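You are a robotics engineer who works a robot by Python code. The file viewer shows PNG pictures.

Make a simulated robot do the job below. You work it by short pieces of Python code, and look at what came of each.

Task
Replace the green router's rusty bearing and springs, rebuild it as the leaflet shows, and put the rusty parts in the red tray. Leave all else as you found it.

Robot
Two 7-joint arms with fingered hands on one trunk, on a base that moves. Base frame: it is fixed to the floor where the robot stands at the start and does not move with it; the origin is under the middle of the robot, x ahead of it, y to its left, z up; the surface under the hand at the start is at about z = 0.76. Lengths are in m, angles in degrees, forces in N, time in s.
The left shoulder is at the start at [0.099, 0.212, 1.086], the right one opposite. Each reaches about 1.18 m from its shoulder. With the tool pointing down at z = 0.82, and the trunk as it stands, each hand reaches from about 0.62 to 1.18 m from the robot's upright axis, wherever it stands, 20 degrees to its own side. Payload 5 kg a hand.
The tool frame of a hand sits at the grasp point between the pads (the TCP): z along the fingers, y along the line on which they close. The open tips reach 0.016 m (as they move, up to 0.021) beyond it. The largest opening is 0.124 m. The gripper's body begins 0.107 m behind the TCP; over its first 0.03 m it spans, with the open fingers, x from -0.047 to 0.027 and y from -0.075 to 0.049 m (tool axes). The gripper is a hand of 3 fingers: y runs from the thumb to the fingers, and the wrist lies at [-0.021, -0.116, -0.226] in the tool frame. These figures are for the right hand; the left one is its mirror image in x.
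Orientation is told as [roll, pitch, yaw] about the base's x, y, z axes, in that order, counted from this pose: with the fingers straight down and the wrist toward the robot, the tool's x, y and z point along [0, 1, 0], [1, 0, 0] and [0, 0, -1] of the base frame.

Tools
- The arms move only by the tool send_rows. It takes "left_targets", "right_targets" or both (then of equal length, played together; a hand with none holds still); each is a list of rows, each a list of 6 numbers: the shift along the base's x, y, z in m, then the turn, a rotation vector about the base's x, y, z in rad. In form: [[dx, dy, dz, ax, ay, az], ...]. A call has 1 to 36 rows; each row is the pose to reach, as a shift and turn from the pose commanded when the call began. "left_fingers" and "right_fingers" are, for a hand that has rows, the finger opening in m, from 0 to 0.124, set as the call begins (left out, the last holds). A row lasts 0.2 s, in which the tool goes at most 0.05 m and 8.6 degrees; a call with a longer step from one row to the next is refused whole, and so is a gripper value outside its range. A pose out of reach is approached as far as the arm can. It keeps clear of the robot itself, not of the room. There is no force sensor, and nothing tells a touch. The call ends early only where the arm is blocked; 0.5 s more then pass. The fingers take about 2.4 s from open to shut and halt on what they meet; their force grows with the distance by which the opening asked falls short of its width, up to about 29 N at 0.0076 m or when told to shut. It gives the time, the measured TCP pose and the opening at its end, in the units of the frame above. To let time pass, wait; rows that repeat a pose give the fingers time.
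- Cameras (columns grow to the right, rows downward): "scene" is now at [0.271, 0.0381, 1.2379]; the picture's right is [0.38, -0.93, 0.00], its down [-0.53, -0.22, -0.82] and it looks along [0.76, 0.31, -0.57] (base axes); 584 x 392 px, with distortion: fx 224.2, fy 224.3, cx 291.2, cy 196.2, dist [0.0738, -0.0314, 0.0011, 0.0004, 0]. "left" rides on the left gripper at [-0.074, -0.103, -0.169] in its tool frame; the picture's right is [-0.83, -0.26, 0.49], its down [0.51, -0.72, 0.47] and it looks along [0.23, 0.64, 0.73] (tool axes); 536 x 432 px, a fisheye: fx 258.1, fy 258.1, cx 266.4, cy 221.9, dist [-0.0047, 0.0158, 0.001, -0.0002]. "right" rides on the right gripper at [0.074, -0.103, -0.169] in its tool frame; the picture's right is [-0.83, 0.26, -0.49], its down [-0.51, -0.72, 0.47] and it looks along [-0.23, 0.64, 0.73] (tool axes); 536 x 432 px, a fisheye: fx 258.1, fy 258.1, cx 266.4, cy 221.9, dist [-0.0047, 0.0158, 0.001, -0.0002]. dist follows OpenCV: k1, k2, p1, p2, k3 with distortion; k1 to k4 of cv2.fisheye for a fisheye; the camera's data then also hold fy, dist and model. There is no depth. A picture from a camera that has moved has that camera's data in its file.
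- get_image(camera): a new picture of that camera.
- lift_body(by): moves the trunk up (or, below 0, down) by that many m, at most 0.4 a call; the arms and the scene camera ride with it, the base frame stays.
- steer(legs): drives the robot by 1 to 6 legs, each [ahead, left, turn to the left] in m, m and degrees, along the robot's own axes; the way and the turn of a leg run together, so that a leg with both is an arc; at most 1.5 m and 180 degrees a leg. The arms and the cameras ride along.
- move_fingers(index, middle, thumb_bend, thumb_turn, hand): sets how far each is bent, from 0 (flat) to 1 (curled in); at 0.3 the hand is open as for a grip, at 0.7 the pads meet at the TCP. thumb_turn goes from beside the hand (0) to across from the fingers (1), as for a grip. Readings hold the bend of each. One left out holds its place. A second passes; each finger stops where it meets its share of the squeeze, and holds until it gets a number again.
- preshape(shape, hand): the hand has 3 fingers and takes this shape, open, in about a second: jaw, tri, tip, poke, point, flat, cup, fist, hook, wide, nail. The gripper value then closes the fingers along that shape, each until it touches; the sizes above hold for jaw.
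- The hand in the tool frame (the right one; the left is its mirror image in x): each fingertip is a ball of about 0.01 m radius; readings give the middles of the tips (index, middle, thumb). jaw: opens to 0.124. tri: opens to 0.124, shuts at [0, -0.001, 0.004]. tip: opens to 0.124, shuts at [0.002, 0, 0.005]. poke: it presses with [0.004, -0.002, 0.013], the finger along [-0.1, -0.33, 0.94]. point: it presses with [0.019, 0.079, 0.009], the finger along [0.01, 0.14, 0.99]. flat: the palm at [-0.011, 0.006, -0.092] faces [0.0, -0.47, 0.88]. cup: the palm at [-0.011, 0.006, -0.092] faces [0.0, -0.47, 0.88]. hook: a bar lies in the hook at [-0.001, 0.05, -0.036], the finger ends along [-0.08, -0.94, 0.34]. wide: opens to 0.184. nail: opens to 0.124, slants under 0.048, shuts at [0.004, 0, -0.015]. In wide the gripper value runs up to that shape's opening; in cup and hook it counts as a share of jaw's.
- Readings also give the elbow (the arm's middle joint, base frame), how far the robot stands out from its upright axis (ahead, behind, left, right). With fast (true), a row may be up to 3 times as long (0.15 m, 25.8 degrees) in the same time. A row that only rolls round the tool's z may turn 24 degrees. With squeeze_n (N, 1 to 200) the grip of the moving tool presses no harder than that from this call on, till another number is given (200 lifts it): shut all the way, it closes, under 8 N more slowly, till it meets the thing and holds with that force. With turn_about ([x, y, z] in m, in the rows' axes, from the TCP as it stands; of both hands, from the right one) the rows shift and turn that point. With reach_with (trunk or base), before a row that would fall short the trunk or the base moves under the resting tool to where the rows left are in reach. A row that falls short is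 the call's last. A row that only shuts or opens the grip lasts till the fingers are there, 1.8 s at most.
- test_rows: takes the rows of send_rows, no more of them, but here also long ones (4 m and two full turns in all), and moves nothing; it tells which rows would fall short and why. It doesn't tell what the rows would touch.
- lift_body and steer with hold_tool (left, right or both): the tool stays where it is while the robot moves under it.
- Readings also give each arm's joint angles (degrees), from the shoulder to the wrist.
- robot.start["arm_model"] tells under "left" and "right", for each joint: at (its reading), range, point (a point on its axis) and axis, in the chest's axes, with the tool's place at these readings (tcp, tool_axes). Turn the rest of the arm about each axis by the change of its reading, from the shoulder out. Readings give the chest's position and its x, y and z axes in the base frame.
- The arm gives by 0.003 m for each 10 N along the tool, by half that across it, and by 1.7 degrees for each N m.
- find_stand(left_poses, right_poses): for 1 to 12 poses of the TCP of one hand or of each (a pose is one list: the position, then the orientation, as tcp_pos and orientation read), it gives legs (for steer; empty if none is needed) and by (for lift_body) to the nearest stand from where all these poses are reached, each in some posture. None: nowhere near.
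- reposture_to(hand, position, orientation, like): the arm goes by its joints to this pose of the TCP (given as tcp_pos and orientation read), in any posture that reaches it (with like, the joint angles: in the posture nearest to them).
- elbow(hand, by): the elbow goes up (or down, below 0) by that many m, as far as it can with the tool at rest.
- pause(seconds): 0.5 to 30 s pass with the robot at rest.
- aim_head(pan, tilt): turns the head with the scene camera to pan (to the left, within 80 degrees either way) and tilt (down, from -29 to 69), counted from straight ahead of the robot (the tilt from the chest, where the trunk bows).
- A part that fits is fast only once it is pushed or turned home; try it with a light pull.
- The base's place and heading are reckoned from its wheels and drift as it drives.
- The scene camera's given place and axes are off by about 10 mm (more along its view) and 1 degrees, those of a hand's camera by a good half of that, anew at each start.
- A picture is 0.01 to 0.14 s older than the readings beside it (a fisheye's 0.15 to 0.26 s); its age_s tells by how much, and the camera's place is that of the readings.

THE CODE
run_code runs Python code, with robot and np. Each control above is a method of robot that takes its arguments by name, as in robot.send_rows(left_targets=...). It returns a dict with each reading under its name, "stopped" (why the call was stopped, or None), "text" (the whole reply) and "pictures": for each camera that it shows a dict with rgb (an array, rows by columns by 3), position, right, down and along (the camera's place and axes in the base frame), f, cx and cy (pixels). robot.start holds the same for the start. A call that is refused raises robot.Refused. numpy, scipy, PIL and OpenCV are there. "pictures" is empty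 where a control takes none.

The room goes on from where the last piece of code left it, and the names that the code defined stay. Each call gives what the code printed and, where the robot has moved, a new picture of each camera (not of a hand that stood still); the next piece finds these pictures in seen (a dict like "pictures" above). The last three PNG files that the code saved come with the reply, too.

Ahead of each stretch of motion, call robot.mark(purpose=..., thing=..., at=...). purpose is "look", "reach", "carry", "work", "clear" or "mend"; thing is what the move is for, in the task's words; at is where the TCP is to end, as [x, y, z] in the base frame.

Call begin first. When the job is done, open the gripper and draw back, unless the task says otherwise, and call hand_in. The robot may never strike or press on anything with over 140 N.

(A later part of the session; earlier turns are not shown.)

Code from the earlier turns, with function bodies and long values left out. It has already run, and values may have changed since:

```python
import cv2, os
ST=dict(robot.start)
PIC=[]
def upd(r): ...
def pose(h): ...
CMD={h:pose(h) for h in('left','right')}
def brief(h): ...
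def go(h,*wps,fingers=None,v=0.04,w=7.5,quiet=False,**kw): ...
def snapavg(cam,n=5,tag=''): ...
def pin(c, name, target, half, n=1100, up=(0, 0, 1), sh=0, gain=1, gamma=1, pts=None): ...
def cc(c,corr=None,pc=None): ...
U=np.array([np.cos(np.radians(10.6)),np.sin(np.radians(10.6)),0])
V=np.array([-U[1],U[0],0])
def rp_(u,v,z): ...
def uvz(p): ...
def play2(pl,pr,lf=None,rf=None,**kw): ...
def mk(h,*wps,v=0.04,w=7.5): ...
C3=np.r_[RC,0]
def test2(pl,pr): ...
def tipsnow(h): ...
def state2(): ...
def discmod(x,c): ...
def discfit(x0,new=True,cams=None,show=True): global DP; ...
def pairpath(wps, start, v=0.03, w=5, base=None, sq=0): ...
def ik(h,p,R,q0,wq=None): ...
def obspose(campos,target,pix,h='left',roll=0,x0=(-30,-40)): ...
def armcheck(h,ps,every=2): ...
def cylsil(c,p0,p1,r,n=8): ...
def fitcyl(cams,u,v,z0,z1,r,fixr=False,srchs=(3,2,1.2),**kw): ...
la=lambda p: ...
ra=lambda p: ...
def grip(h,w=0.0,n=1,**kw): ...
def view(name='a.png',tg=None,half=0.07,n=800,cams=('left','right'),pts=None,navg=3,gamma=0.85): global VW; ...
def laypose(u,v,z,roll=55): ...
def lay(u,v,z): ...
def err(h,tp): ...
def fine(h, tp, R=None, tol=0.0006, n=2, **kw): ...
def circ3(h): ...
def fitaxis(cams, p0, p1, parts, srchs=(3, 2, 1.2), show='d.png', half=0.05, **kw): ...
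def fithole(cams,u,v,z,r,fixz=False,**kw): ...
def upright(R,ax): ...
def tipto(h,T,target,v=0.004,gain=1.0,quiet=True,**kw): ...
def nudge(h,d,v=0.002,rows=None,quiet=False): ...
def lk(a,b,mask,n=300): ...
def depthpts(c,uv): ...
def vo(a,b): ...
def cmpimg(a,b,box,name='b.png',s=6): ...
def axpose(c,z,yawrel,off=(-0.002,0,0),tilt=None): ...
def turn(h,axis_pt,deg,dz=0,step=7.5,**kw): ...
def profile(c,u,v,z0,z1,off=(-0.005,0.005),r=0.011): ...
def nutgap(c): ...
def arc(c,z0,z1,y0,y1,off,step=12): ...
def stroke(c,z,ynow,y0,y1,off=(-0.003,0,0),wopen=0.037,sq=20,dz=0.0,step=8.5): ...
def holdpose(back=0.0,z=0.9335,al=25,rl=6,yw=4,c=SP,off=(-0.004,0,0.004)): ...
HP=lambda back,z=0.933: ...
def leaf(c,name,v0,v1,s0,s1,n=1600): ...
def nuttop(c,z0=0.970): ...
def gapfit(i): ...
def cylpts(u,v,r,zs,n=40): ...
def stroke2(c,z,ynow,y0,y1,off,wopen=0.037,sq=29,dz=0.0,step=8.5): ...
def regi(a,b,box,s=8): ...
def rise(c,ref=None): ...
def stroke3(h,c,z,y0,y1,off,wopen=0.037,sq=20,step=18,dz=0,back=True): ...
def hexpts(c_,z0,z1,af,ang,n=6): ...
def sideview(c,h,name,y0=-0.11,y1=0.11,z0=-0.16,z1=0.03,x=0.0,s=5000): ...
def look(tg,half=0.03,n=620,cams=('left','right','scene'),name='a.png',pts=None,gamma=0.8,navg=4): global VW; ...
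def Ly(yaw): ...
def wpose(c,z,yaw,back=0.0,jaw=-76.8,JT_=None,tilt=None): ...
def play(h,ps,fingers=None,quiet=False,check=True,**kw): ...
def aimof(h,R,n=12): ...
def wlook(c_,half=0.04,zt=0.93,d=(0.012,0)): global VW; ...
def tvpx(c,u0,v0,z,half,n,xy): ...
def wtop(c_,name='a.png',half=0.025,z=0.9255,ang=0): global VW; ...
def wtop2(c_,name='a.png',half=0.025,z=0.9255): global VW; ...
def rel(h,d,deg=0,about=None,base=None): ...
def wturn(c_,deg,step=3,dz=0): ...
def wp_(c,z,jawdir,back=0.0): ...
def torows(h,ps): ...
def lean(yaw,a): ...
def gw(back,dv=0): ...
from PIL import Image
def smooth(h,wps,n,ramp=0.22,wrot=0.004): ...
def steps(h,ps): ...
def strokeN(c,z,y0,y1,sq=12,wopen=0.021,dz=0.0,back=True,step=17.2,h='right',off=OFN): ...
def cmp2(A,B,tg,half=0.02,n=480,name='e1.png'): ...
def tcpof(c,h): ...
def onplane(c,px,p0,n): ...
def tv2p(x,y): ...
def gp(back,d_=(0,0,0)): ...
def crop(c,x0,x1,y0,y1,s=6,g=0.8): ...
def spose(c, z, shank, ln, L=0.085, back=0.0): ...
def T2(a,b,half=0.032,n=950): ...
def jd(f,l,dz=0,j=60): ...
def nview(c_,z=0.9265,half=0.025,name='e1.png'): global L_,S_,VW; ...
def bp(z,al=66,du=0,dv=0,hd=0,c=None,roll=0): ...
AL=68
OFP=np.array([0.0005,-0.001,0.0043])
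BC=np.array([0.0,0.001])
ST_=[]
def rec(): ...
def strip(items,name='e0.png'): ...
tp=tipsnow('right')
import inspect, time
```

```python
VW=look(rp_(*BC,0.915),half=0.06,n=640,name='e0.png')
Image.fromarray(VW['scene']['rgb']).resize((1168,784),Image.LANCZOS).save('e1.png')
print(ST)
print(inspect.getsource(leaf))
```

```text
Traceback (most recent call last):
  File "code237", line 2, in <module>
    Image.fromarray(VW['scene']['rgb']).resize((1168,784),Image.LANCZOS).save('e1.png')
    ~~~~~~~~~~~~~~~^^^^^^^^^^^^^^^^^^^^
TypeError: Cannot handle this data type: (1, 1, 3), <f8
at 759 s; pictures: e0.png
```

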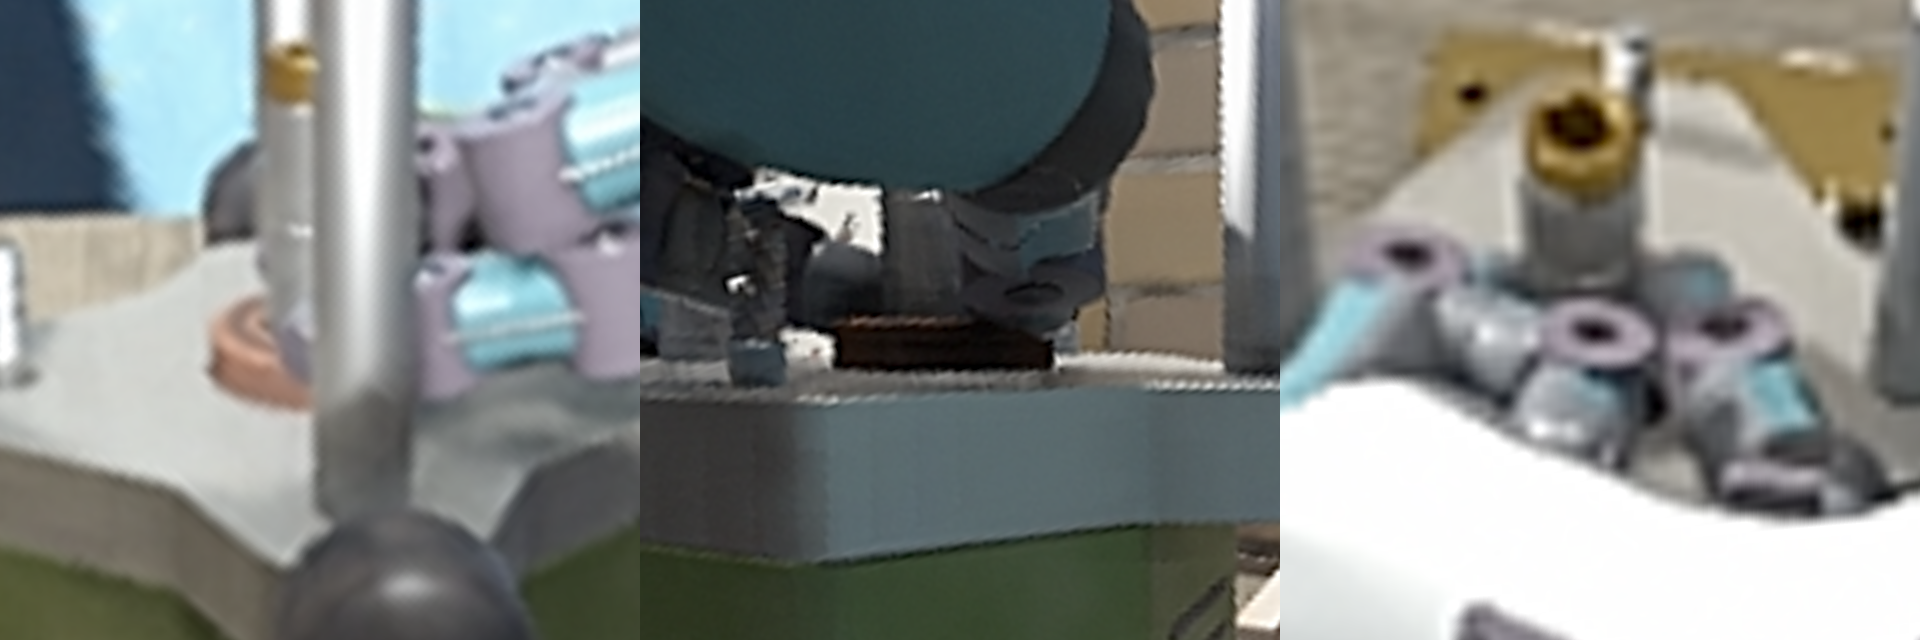

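```python
Image.fromarray(np.clip(VW['scene']['rgb'],0,255).astype('uint8')).resize((1168,784),Image.LANCZOS).save('e1.png')
print({k:v for k,v in ST.items() if k!='text'})
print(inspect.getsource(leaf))
print(type(PIC), len(PIC))
import os
print([f for f in os.listdir('.') if f.endswith('.png')])
```

```text
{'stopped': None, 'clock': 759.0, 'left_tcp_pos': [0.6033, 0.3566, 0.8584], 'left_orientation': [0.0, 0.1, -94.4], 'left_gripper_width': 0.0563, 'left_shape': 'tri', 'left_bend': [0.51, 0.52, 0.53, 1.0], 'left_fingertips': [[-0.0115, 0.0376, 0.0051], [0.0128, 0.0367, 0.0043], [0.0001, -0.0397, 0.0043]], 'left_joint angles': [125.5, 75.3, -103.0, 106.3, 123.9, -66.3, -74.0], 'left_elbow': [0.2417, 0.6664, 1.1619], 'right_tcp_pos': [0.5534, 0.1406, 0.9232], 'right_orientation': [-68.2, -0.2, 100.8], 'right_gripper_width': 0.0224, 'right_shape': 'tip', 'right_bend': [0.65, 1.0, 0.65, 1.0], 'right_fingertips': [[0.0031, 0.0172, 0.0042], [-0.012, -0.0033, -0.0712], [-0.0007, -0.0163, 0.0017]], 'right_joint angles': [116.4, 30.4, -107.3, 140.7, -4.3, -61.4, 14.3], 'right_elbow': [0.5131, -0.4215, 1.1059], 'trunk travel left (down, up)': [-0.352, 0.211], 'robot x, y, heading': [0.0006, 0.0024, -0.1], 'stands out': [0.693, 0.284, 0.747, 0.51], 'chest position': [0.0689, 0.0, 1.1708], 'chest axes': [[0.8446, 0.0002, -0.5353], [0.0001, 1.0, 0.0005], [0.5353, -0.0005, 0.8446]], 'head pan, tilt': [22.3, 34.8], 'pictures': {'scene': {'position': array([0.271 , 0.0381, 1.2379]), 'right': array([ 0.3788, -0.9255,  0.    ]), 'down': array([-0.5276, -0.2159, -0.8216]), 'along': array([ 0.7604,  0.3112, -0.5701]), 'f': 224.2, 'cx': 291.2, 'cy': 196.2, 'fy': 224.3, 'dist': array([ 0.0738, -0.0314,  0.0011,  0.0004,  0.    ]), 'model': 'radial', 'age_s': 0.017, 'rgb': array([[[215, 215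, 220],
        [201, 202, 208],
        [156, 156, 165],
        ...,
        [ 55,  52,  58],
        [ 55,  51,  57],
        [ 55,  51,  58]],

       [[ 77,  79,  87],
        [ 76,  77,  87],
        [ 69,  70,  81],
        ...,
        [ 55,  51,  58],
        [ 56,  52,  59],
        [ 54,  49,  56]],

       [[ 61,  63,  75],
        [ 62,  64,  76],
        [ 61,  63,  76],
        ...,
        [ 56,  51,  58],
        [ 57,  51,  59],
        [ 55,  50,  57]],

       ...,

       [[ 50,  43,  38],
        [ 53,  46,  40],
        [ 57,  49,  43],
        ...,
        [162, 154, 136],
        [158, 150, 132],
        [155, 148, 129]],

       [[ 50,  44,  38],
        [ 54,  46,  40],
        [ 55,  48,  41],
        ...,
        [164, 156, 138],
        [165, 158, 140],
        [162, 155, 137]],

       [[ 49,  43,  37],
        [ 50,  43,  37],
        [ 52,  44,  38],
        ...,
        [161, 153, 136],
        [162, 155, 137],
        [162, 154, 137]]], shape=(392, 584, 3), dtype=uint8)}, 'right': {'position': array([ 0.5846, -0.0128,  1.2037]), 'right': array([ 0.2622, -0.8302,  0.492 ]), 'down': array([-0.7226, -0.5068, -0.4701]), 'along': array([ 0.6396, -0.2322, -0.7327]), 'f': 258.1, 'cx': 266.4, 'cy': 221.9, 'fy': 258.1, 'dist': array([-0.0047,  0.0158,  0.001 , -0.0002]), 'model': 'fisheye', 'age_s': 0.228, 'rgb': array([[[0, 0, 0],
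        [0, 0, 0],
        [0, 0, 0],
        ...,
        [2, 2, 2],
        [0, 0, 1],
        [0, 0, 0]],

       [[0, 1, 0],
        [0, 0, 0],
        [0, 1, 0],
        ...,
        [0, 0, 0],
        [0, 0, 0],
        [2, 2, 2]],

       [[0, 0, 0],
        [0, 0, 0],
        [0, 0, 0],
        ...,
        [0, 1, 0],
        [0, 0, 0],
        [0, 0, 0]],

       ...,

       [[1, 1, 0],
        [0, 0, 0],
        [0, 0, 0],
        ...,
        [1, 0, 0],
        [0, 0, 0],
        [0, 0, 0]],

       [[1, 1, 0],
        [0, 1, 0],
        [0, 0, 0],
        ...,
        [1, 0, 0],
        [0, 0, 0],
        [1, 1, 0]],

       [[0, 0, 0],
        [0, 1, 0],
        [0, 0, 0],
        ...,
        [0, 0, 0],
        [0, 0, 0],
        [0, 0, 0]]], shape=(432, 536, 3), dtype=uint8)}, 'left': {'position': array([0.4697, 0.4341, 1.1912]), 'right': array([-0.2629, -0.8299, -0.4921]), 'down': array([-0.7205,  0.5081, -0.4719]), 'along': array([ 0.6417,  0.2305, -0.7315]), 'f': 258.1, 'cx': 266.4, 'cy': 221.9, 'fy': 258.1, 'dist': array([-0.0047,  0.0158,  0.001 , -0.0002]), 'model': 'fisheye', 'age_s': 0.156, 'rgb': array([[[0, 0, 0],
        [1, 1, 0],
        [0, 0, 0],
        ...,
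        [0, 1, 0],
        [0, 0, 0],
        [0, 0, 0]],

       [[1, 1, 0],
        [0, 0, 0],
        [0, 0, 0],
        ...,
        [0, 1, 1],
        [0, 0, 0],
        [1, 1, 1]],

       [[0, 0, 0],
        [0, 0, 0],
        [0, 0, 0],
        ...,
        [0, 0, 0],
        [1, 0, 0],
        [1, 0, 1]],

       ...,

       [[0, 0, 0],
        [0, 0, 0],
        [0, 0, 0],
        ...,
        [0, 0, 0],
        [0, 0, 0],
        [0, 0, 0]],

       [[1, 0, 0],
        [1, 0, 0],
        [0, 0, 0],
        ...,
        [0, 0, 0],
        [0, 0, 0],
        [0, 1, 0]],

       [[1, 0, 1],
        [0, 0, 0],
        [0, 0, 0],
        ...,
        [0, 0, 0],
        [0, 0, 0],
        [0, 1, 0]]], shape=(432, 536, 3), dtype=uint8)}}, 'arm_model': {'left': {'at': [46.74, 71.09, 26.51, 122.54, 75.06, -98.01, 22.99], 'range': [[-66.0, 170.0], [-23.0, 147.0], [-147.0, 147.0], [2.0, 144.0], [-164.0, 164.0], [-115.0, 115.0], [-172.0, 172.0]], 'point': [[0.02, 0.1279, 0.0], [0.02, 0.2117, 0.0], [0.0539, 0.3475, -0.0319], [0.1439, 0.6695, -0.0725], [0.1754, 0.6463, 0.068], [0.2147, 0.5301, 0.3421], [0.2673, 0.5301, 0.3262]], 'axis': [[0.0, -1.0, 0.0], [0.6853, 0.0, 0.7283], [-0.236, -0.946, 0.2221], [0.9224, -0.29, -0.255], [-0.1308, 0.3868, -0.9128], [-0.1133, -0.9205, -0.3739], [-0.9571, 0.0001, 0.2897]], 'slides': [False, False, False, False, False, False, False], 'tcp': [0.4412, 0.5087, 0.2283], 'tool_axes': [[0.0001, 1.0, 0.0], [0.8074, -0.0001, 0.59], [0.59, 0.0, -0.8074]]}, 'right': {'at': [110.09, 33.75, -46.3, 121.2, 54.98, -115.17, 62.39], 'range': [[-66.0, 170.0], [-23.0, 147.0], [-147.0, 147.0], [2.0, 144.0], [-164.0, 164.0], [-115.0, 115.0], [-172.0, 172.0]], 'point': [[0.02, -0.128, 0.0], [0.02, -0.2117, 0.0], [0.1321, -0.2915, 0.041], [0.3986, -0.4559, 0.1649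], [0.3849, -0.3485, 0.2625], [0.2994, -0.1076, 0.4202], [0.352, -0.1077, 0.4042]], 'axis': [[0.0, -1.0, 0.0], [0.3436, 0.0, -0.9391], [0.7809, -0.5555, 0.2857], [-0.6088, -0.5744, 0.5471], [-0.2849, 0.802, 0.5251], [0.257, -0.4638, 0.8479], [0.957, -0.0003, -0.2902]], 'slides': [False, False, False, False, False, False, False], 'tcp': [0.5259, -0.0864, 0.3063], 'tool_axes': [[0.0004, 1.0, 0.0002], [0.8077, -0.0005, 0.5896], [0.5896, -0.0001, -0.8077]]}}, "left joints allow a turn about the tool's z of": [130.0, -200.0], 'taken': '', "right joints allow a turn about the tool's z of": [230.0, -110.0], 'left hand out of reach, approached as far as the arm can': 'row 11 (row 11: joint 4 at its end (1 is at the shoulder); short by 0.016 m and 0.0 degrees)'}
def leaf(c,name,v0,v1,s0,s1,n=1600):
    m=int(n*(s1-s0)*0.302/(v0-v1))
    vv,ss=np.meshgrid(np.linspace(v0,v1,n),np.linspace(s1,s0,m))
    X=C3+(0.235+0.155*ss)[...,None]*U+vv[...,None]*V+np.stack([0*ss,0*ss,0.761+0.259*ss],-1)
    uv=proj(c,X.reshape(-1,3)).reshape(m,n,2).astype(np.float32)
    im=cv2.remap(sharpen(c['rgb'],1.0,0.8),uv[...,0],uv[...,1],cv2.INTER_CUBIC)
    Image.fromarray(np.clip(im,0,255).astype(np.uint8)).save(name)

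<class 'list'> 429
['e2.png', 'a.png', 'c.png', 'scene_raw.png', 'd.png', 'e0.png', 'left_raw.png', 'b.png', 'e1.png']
at 759 s; pictures: e1.png
```

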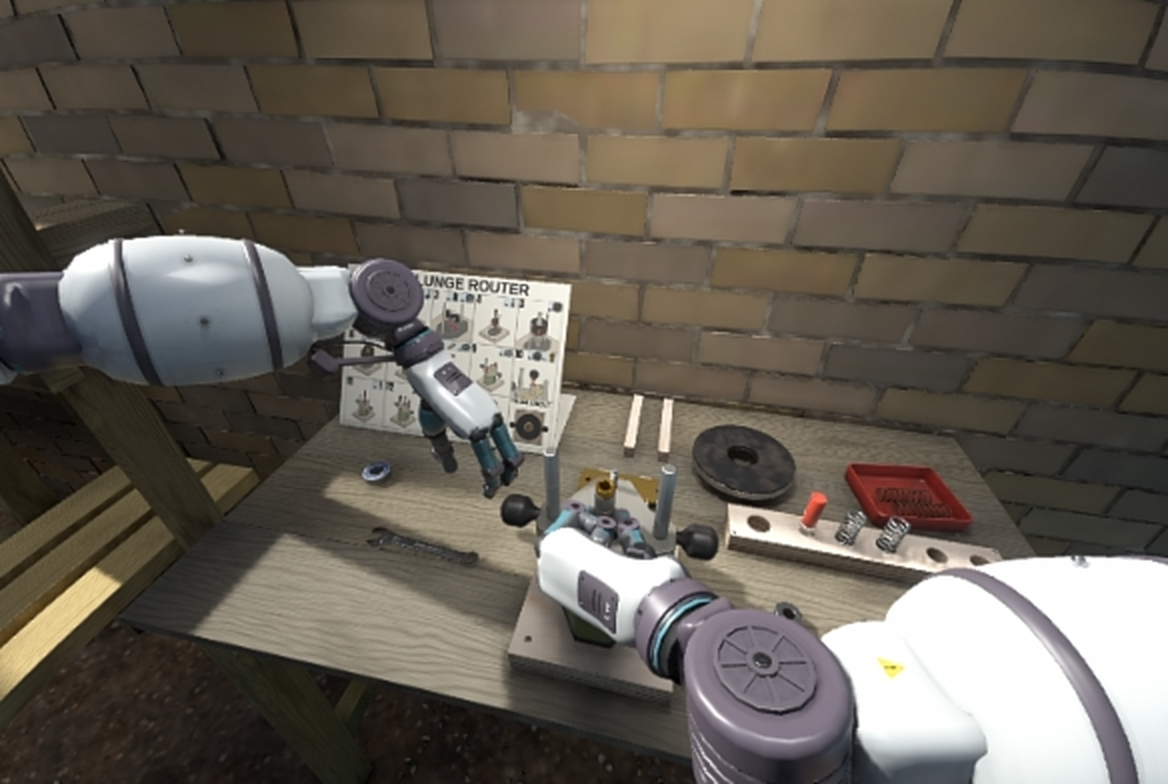

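```python
print(type(PIC[0]), [type(x) for x in PIC[0]] if isinstance(PIC[0],(list,tuple)) else PIC[0].keys())
LCn=C3+(0.235+0.155*0.5)*U+0.35*V+np.array([0,0,0.761+0.13])
rows=[]
for i,e in enumerate(PIC):
    c=[x for x in e if isinstance(x,dict)][0] if isinstance(e,(list,tuple)) else e
    d=LCn-c['position']; dist=np.linalg.norm(d); ang=np.degrees(np.arccos(d@c['along']/dist))
    if ang<50: rows.append((round(dist,3),i,round(ang),[x for x in e if not isinstance(x,dict)] if isinstance(e,(list,tuple)) else None))
rows.sort(); print(rows[:25])
```

```text
<class 'dict'> dict_keys(['position', 'right', 'down', 'along', 'f', 'cx', 'cy', 'fy', 'dist', 'model', 'age_s', 'rgb', 'cam', 'tag', 'id', 'st'])
[(np.float64(0.309), 3, 24, None), (np.float64(0.309), 5, 24, None), (np.float64(0.346), 14, 45, None), (np.float64(0.347), 8, 45, None), (np.float64(0.347), 11, 45, None), (np.float64(0.347), 12, 45, None), (np.float64(0.347), 13, 45, None), (np.float64(0.347), 15, 45, None), (np.float64(0.347), 16, 45, None), (np.float64(0.347), 17, 45, None), (np.float64(0.347), 18, 45, None), (np.float64(0.348), 19, 45, None), (np.float64(0.348), 20, 45, None), (np.float64(0.458), 48, 41, None), (np.float64(0.459), 2, 6, None), (np.float64(0.459), 91, 41, None), (np.float64(0.459), 93, 41, None), (np.float64(0.459), 95, 41, None), (np.float64(0.459), 97, 41, None), (np.float64(0.459), 99, 41, None), (np.float64(0.459), 100, 41, None), (np.float64(0.459), 104, 41, None), (np.float64(0.46), 51, 41, None), (np.float64(0.46), 53, 41, None), (np.float64(0.46), 57, 41, None)]
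at 759 s; pictures: none, as the robot has not moved
```

```python
c=PIC[5]; print(c['cam'],c['tag'])
leaf(c,'e0.png',0.58,0.12,0.0,1.0,1900)
```

```text
left leaf
at 759 s; pictures: e0.png
```

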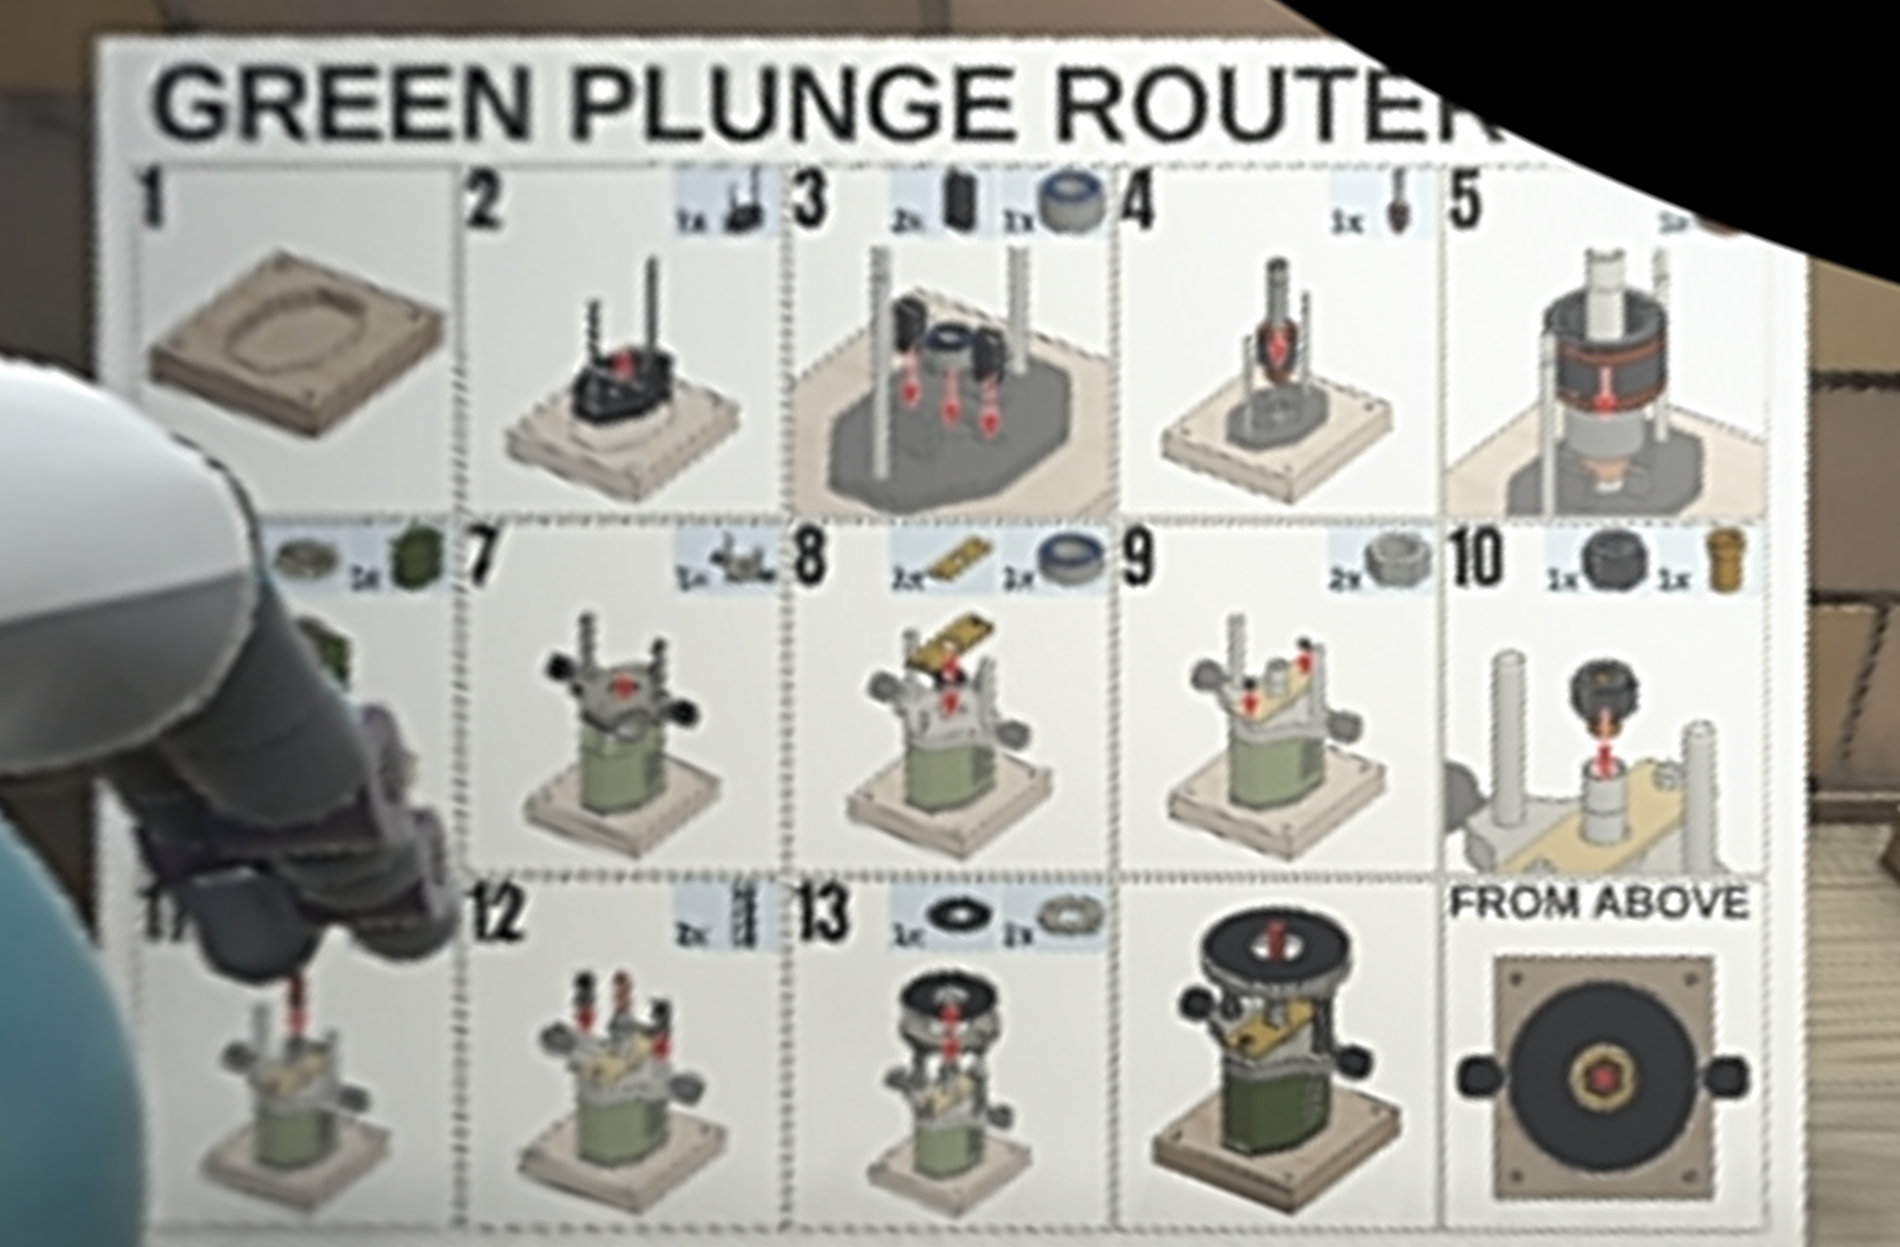

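```python
print(uvz(CMD['right'][0]), uvz(bp(0.919,68,-0.0003)[0]), OFP, BC)
robot.mark(purpose='mend',thing='rusty bearing',at=list(bp(0.9149,68,-0.0003,roll=-0.8)[0]))
play('right',[bp(0.9225,68,-0.0003),bp(0.925,68,-0.0003,roll=-0.8)],fingers=0.048)
grip('right',0.048)
print([uvz(t) for t in tipsnow('right')])
VW=look(rp_(*BC,0.915),half=0.05,n=640,name='e0.png')
```

```text
[-0.0041  0.002   0.9211] [-0.0041  0.002   0.9211] [ 0.0005 -0.001   0.0043] [0.    0.001]
right [0.5539, 0.1432, 0.9277] [-68.1, 0.9, 100.8] w 0.0289 q [117.3, 29.9, -107.2, 140.7, -2.7, -61.9, 13.5] elb [0.516, -0.4213, 1.1091] t 759.8  
right [0.5538, 0.1437, 0.928] [-68.1, 0.9, 100.8] w 0.0488 q [117.3, 29.8, -107.2, 140.7, -2.6, -62.0, 13.5] elb [0.5157, -0.4189, 1.1111] t 760.7  
[[0.0001, 0.034, 0.0048], [-0.0125, -0.0041, -0.0563], [-0.0004, -0.0351, 0.0043]] give [1.2 2.  0.9]
[array([0.0017, 0.0377, 0.9256]), array([-0.0501, -0.    ,  0.9607]), array([ 0.0017, -0.0314,  0.9273])]
at 761 s; pictures: scene, right, e0.png
```

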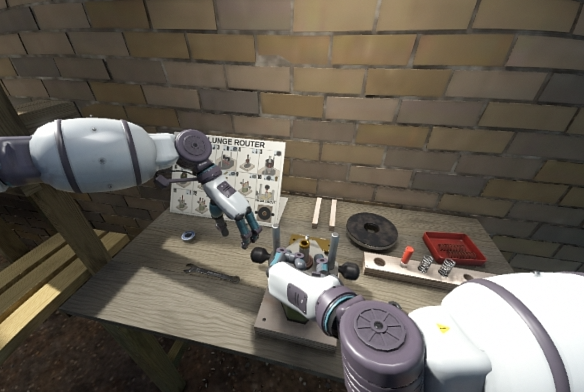

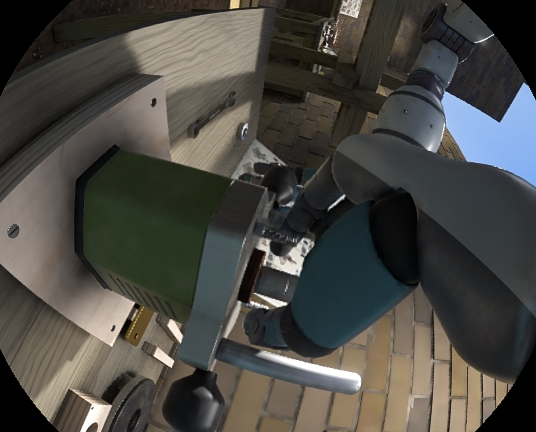

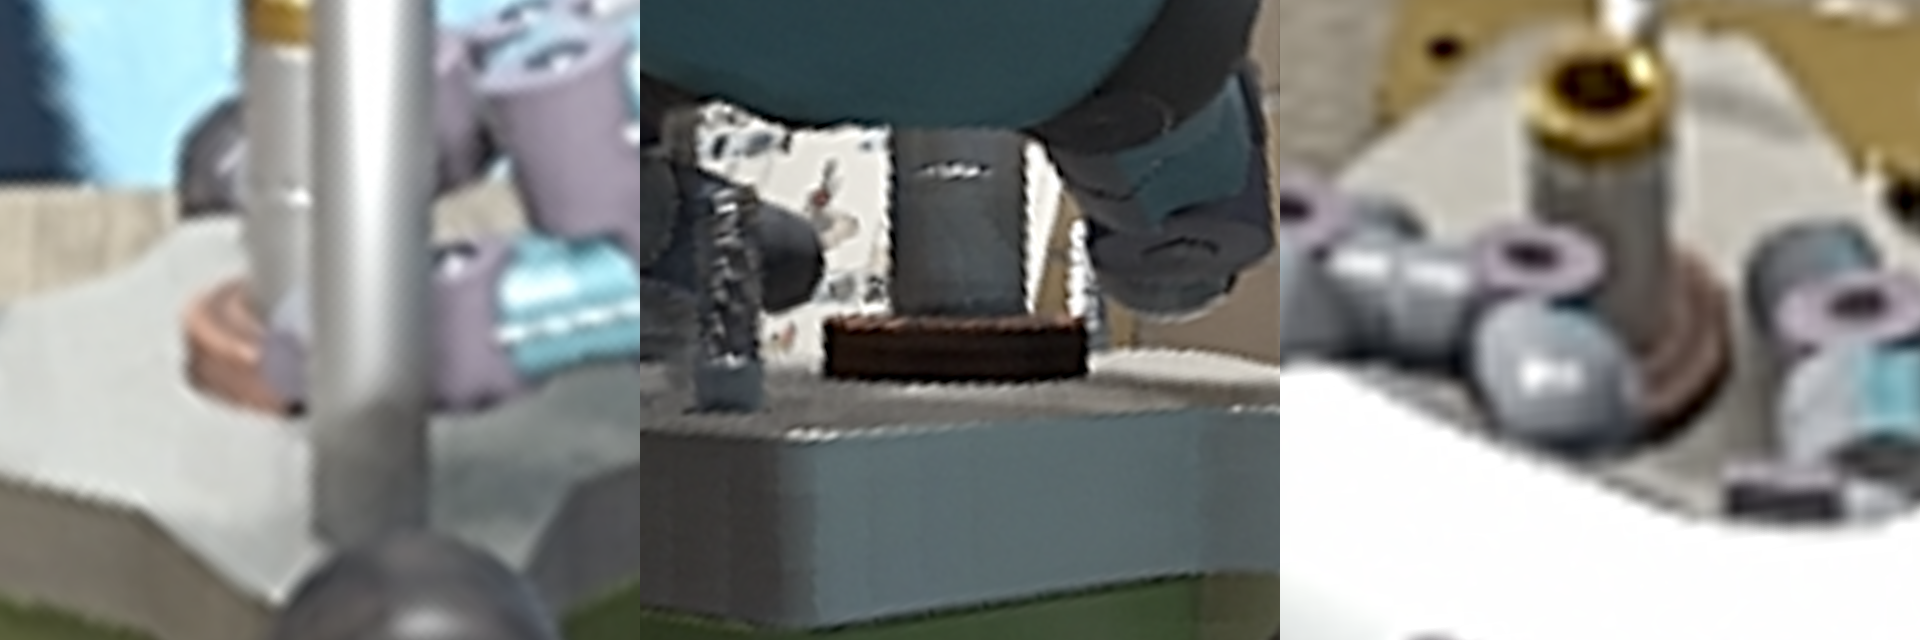

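```python
robot.mark(purpose='reach',thing='rusty bearing',at=list(bp(0.9147,68,-0.0003,roll=-0.8)[0]))
play('right',smooth('right',[bp(0.9147,68,-0.0003,roll=-0.8)],4))
print([uvz(t) for t in tipsnow('right')])
VW=look(rp_(*BC,0.915),half=0.05,n=640,name='e0.png')
Image.fromarray(pin(cc(VW['right']),None,rp_(*BC,0.917),0.055,1500,sh=0.8,gamma=0.55)[450:1100]).save('e1.png')
```

```text
right [0.5524, 0.144, 0.919] [-68.2, 0.8, 100.8] w 0.0488 q [116.9, 29.7, -108.0, 140.4, -4.0, -61.9, 14.0] elb [0.5154, -0.4177, 1.106] t 762.0  
[array([0.0009, 0.0383, 0.9175]), array([-0.0515,  0.0005,  0.9516]), array([ 0.0004, -0.0308,  0.9183])]
at 762 s; pictures: scene, right, e0.png, e1.png
```

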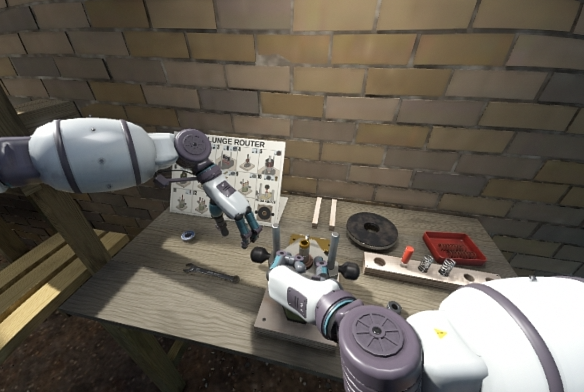

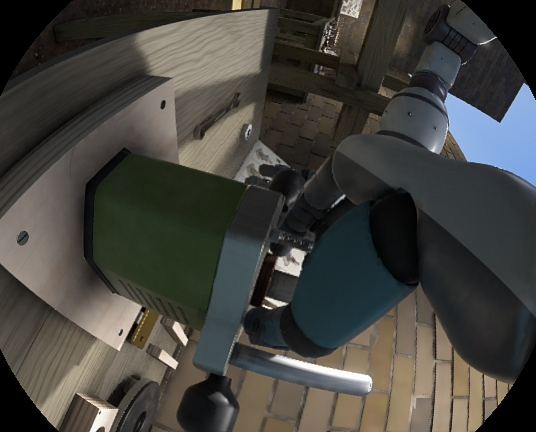

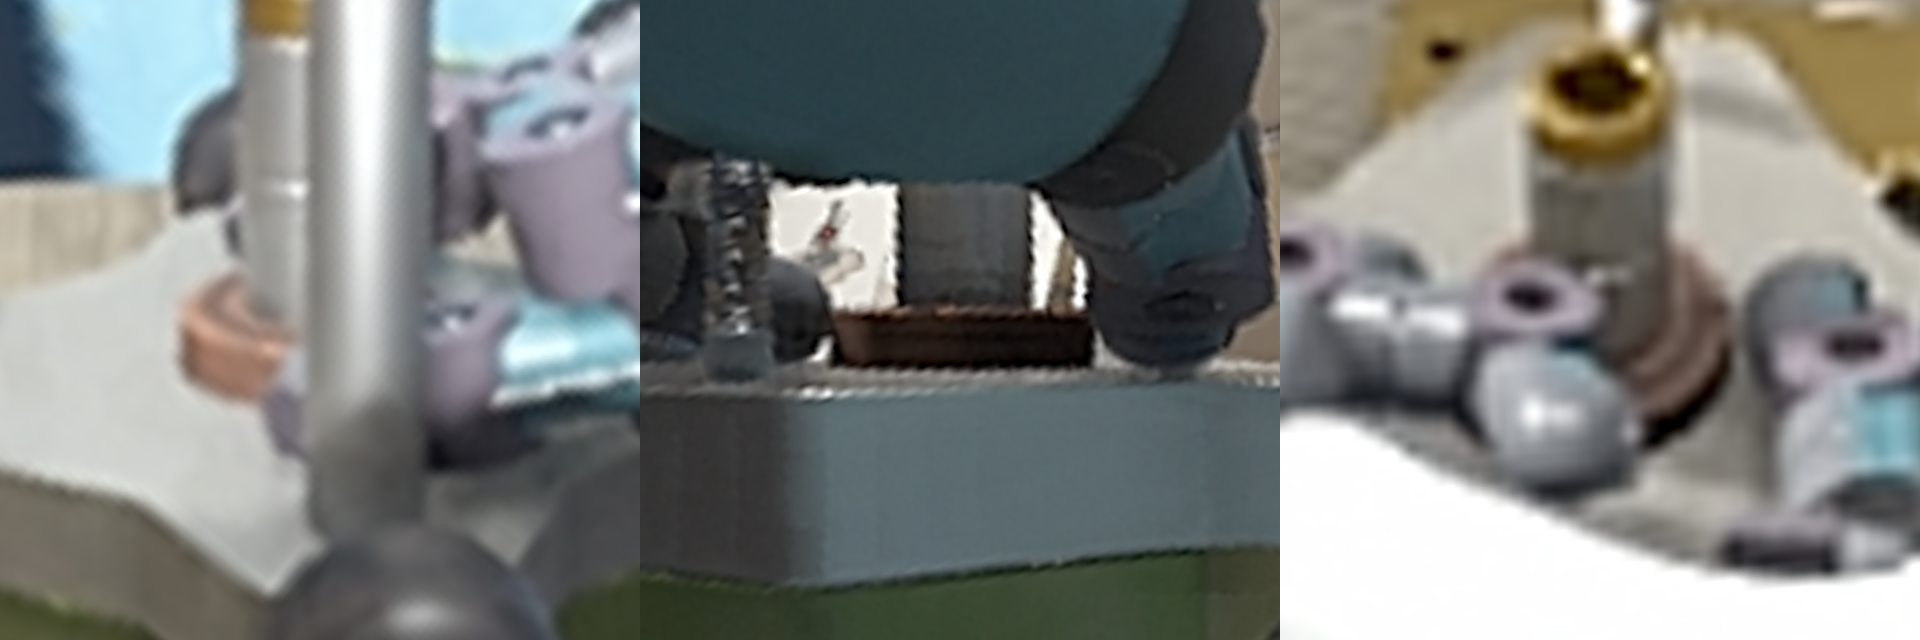

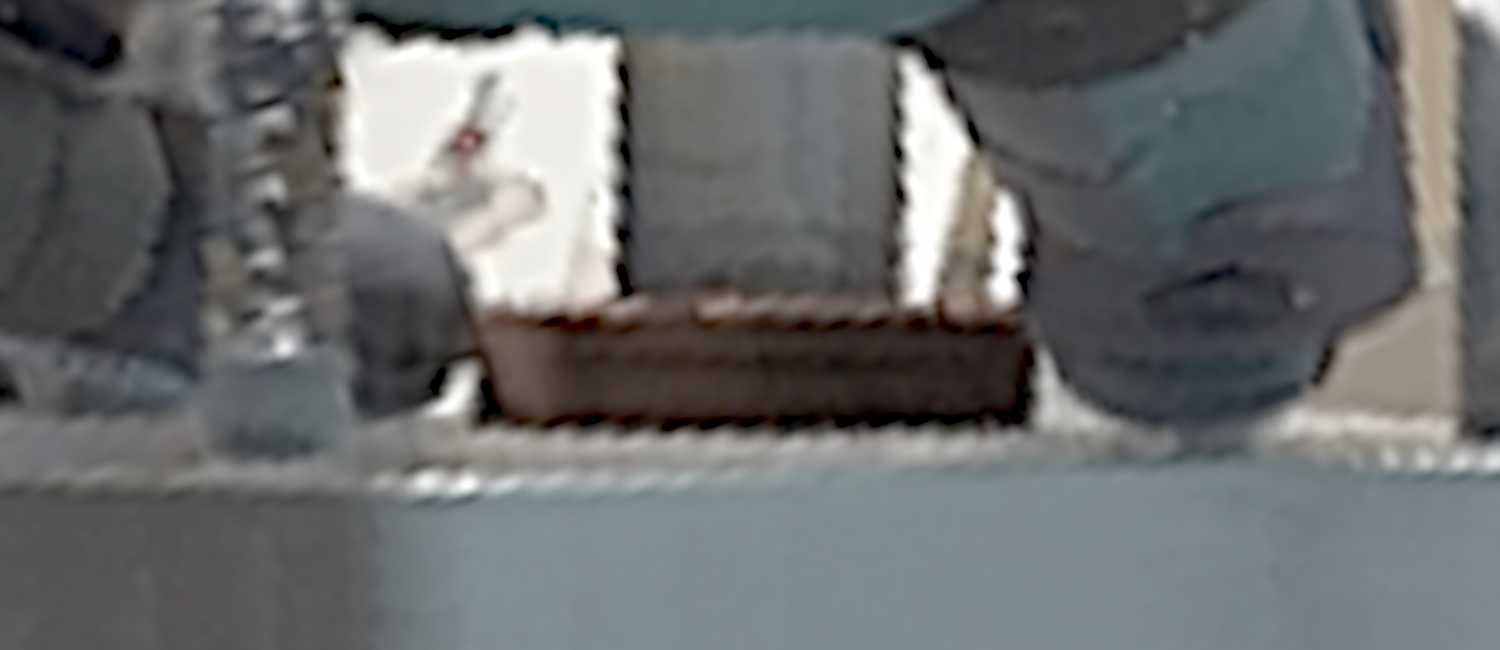

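```python
ST_=[]; rec()
robot.mark(purpose='work',thing='rusty bearing',at=list(bp(0.925,68,-0.0003,roll=-0.8)[0]))
grip('right',0.0,n=2,squeeze_n=200)
print(ST['right_bend'])
rec(); strip(ST_)
```

```text
cmd 0.9168 read 0.9190 [-68.2, 0.8, 100.8] [-0.0009, 0.034, 0.0049] [-0.0004, -0.0351, 0.0043]
right [0.552, 0.1443, 0.919] [-68.2, 0.8, 100.8] w 0.0358 q [116.8, 29.7, -108.0, 140.4, -4.0, -61.9, 14.0] elb [0.5154, -0.4177, 1.106] t 763.1  
[[0.0012, 0.0264, 0.0058], [-0.0125, -0.0041, -0.0563], [-0.0006, -0.0334, 0.0038]] give [-0.6  2.6  2.2]
[0.58, 0.93, 0.56, 1.0]
cmd 0.9168 read 0.9190 [-68.2, 0.8, 100.8] [0.0012, 0.0264, 0.0058] [-0.0006, -0.0334, 0.0038]
at 763 s; pictures: scene, right, e0.png
```

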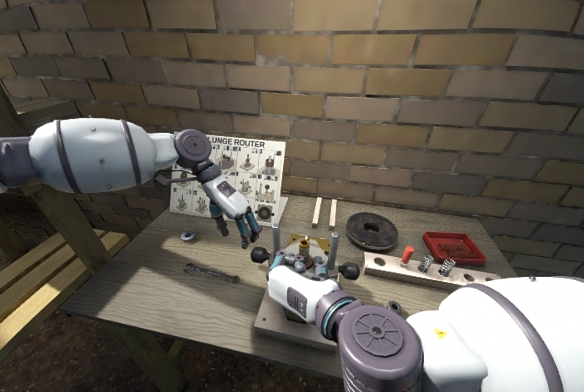

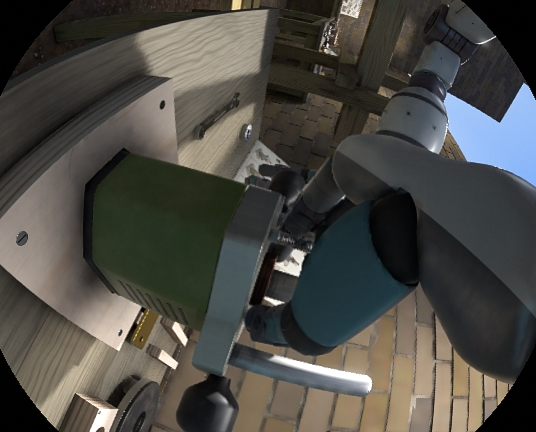

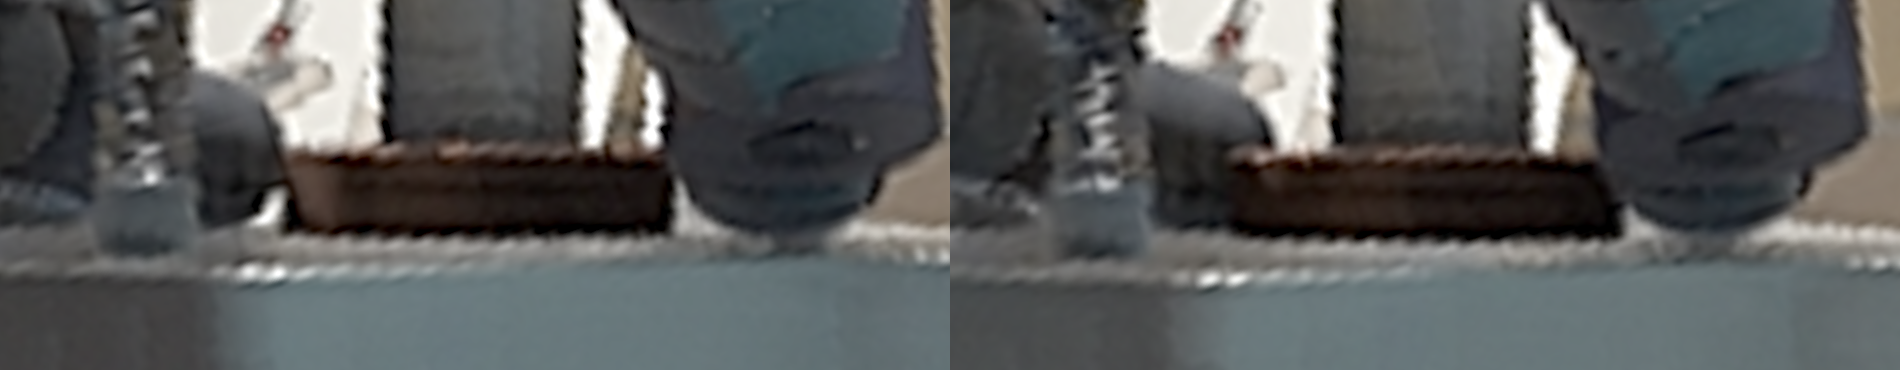

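```python
def vshift(i,j,tg,half=0.02,n=400):
    ref=cc(ST_[0][1]); ims=[]
    for k_ in (i,j):
        k=dict(ref); k['rgb']=ST_[k_][1]['rgb']; ims.append(cv2.cvtColor(pin(k,None,tg,half,n,sh=0.0,gamma=0.8),cv2.COLOR_RGB2GRAY).astype(np.float32))
    M=np.eye(2,3,dtype=np.float32)
    try:
        cc_,M=cv2.findTransformECC(ims[0],ims[1],M,cv2.MOTION_TRANSLATION,(cv2.TERM_CRITERIA_EPS|cv2.TERM_CRITERIA_COUNT,200,1e-6),None,15)
    except Exception as e: return None
    return (M[:,2]*2*half/n*1000).round(2)
def rep():
    j=len(ST_)-1
    print('  cmd dz %.1f'%((ST_[j][0]-ST_[1][0])*1000),'flange corner',vshift(1,j,rp_(-0.06,-0.025,0.886),0.018),'board',vshift(1,j,rp_(-0.085,-0.075,0.791),0.02),'w',ST['right_gripper_width'])
for z in (0.9165,0.918,0.9195):
    play('right',[bp(z,68,-0.0003,roll=-0.8)],quiet=True); rec(); rep()
strip(ST_[1:])
```

```text
cmd 0.9186 read 0.9224 [-68.2, 0.6, 100.9] [0.0063, 0.0203, 0.0036] [-0.0016, -0.0222, 0.0021]
  cmd dz 1.8 flange corner [1.18 3.21] board [0.04 0.16] w 0.0286
cmd 0.9201 read 0.9231 [-68.2, 0.2, 100.9] [0.0066, 0.0202, 0.0047] [-0.0007, -0.0219, 0.0025]
  cmd dz 3.3 flange corner [1.37 4.24] board [ 0.97 -0.46] w 0.0273
cmd 0.9216 read 0.9234 [-68.2, 0.2, 100.9] [0.0067, 0.0202, 0.0051] [-0.0007, -0.0219, 0.0025]
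  cmd dz 4.8 flange corner [1.4  4.47] board [ 0.76 -0.3 ] w 0.0272
at 765 s; pictures: scene, right, e0.png
```

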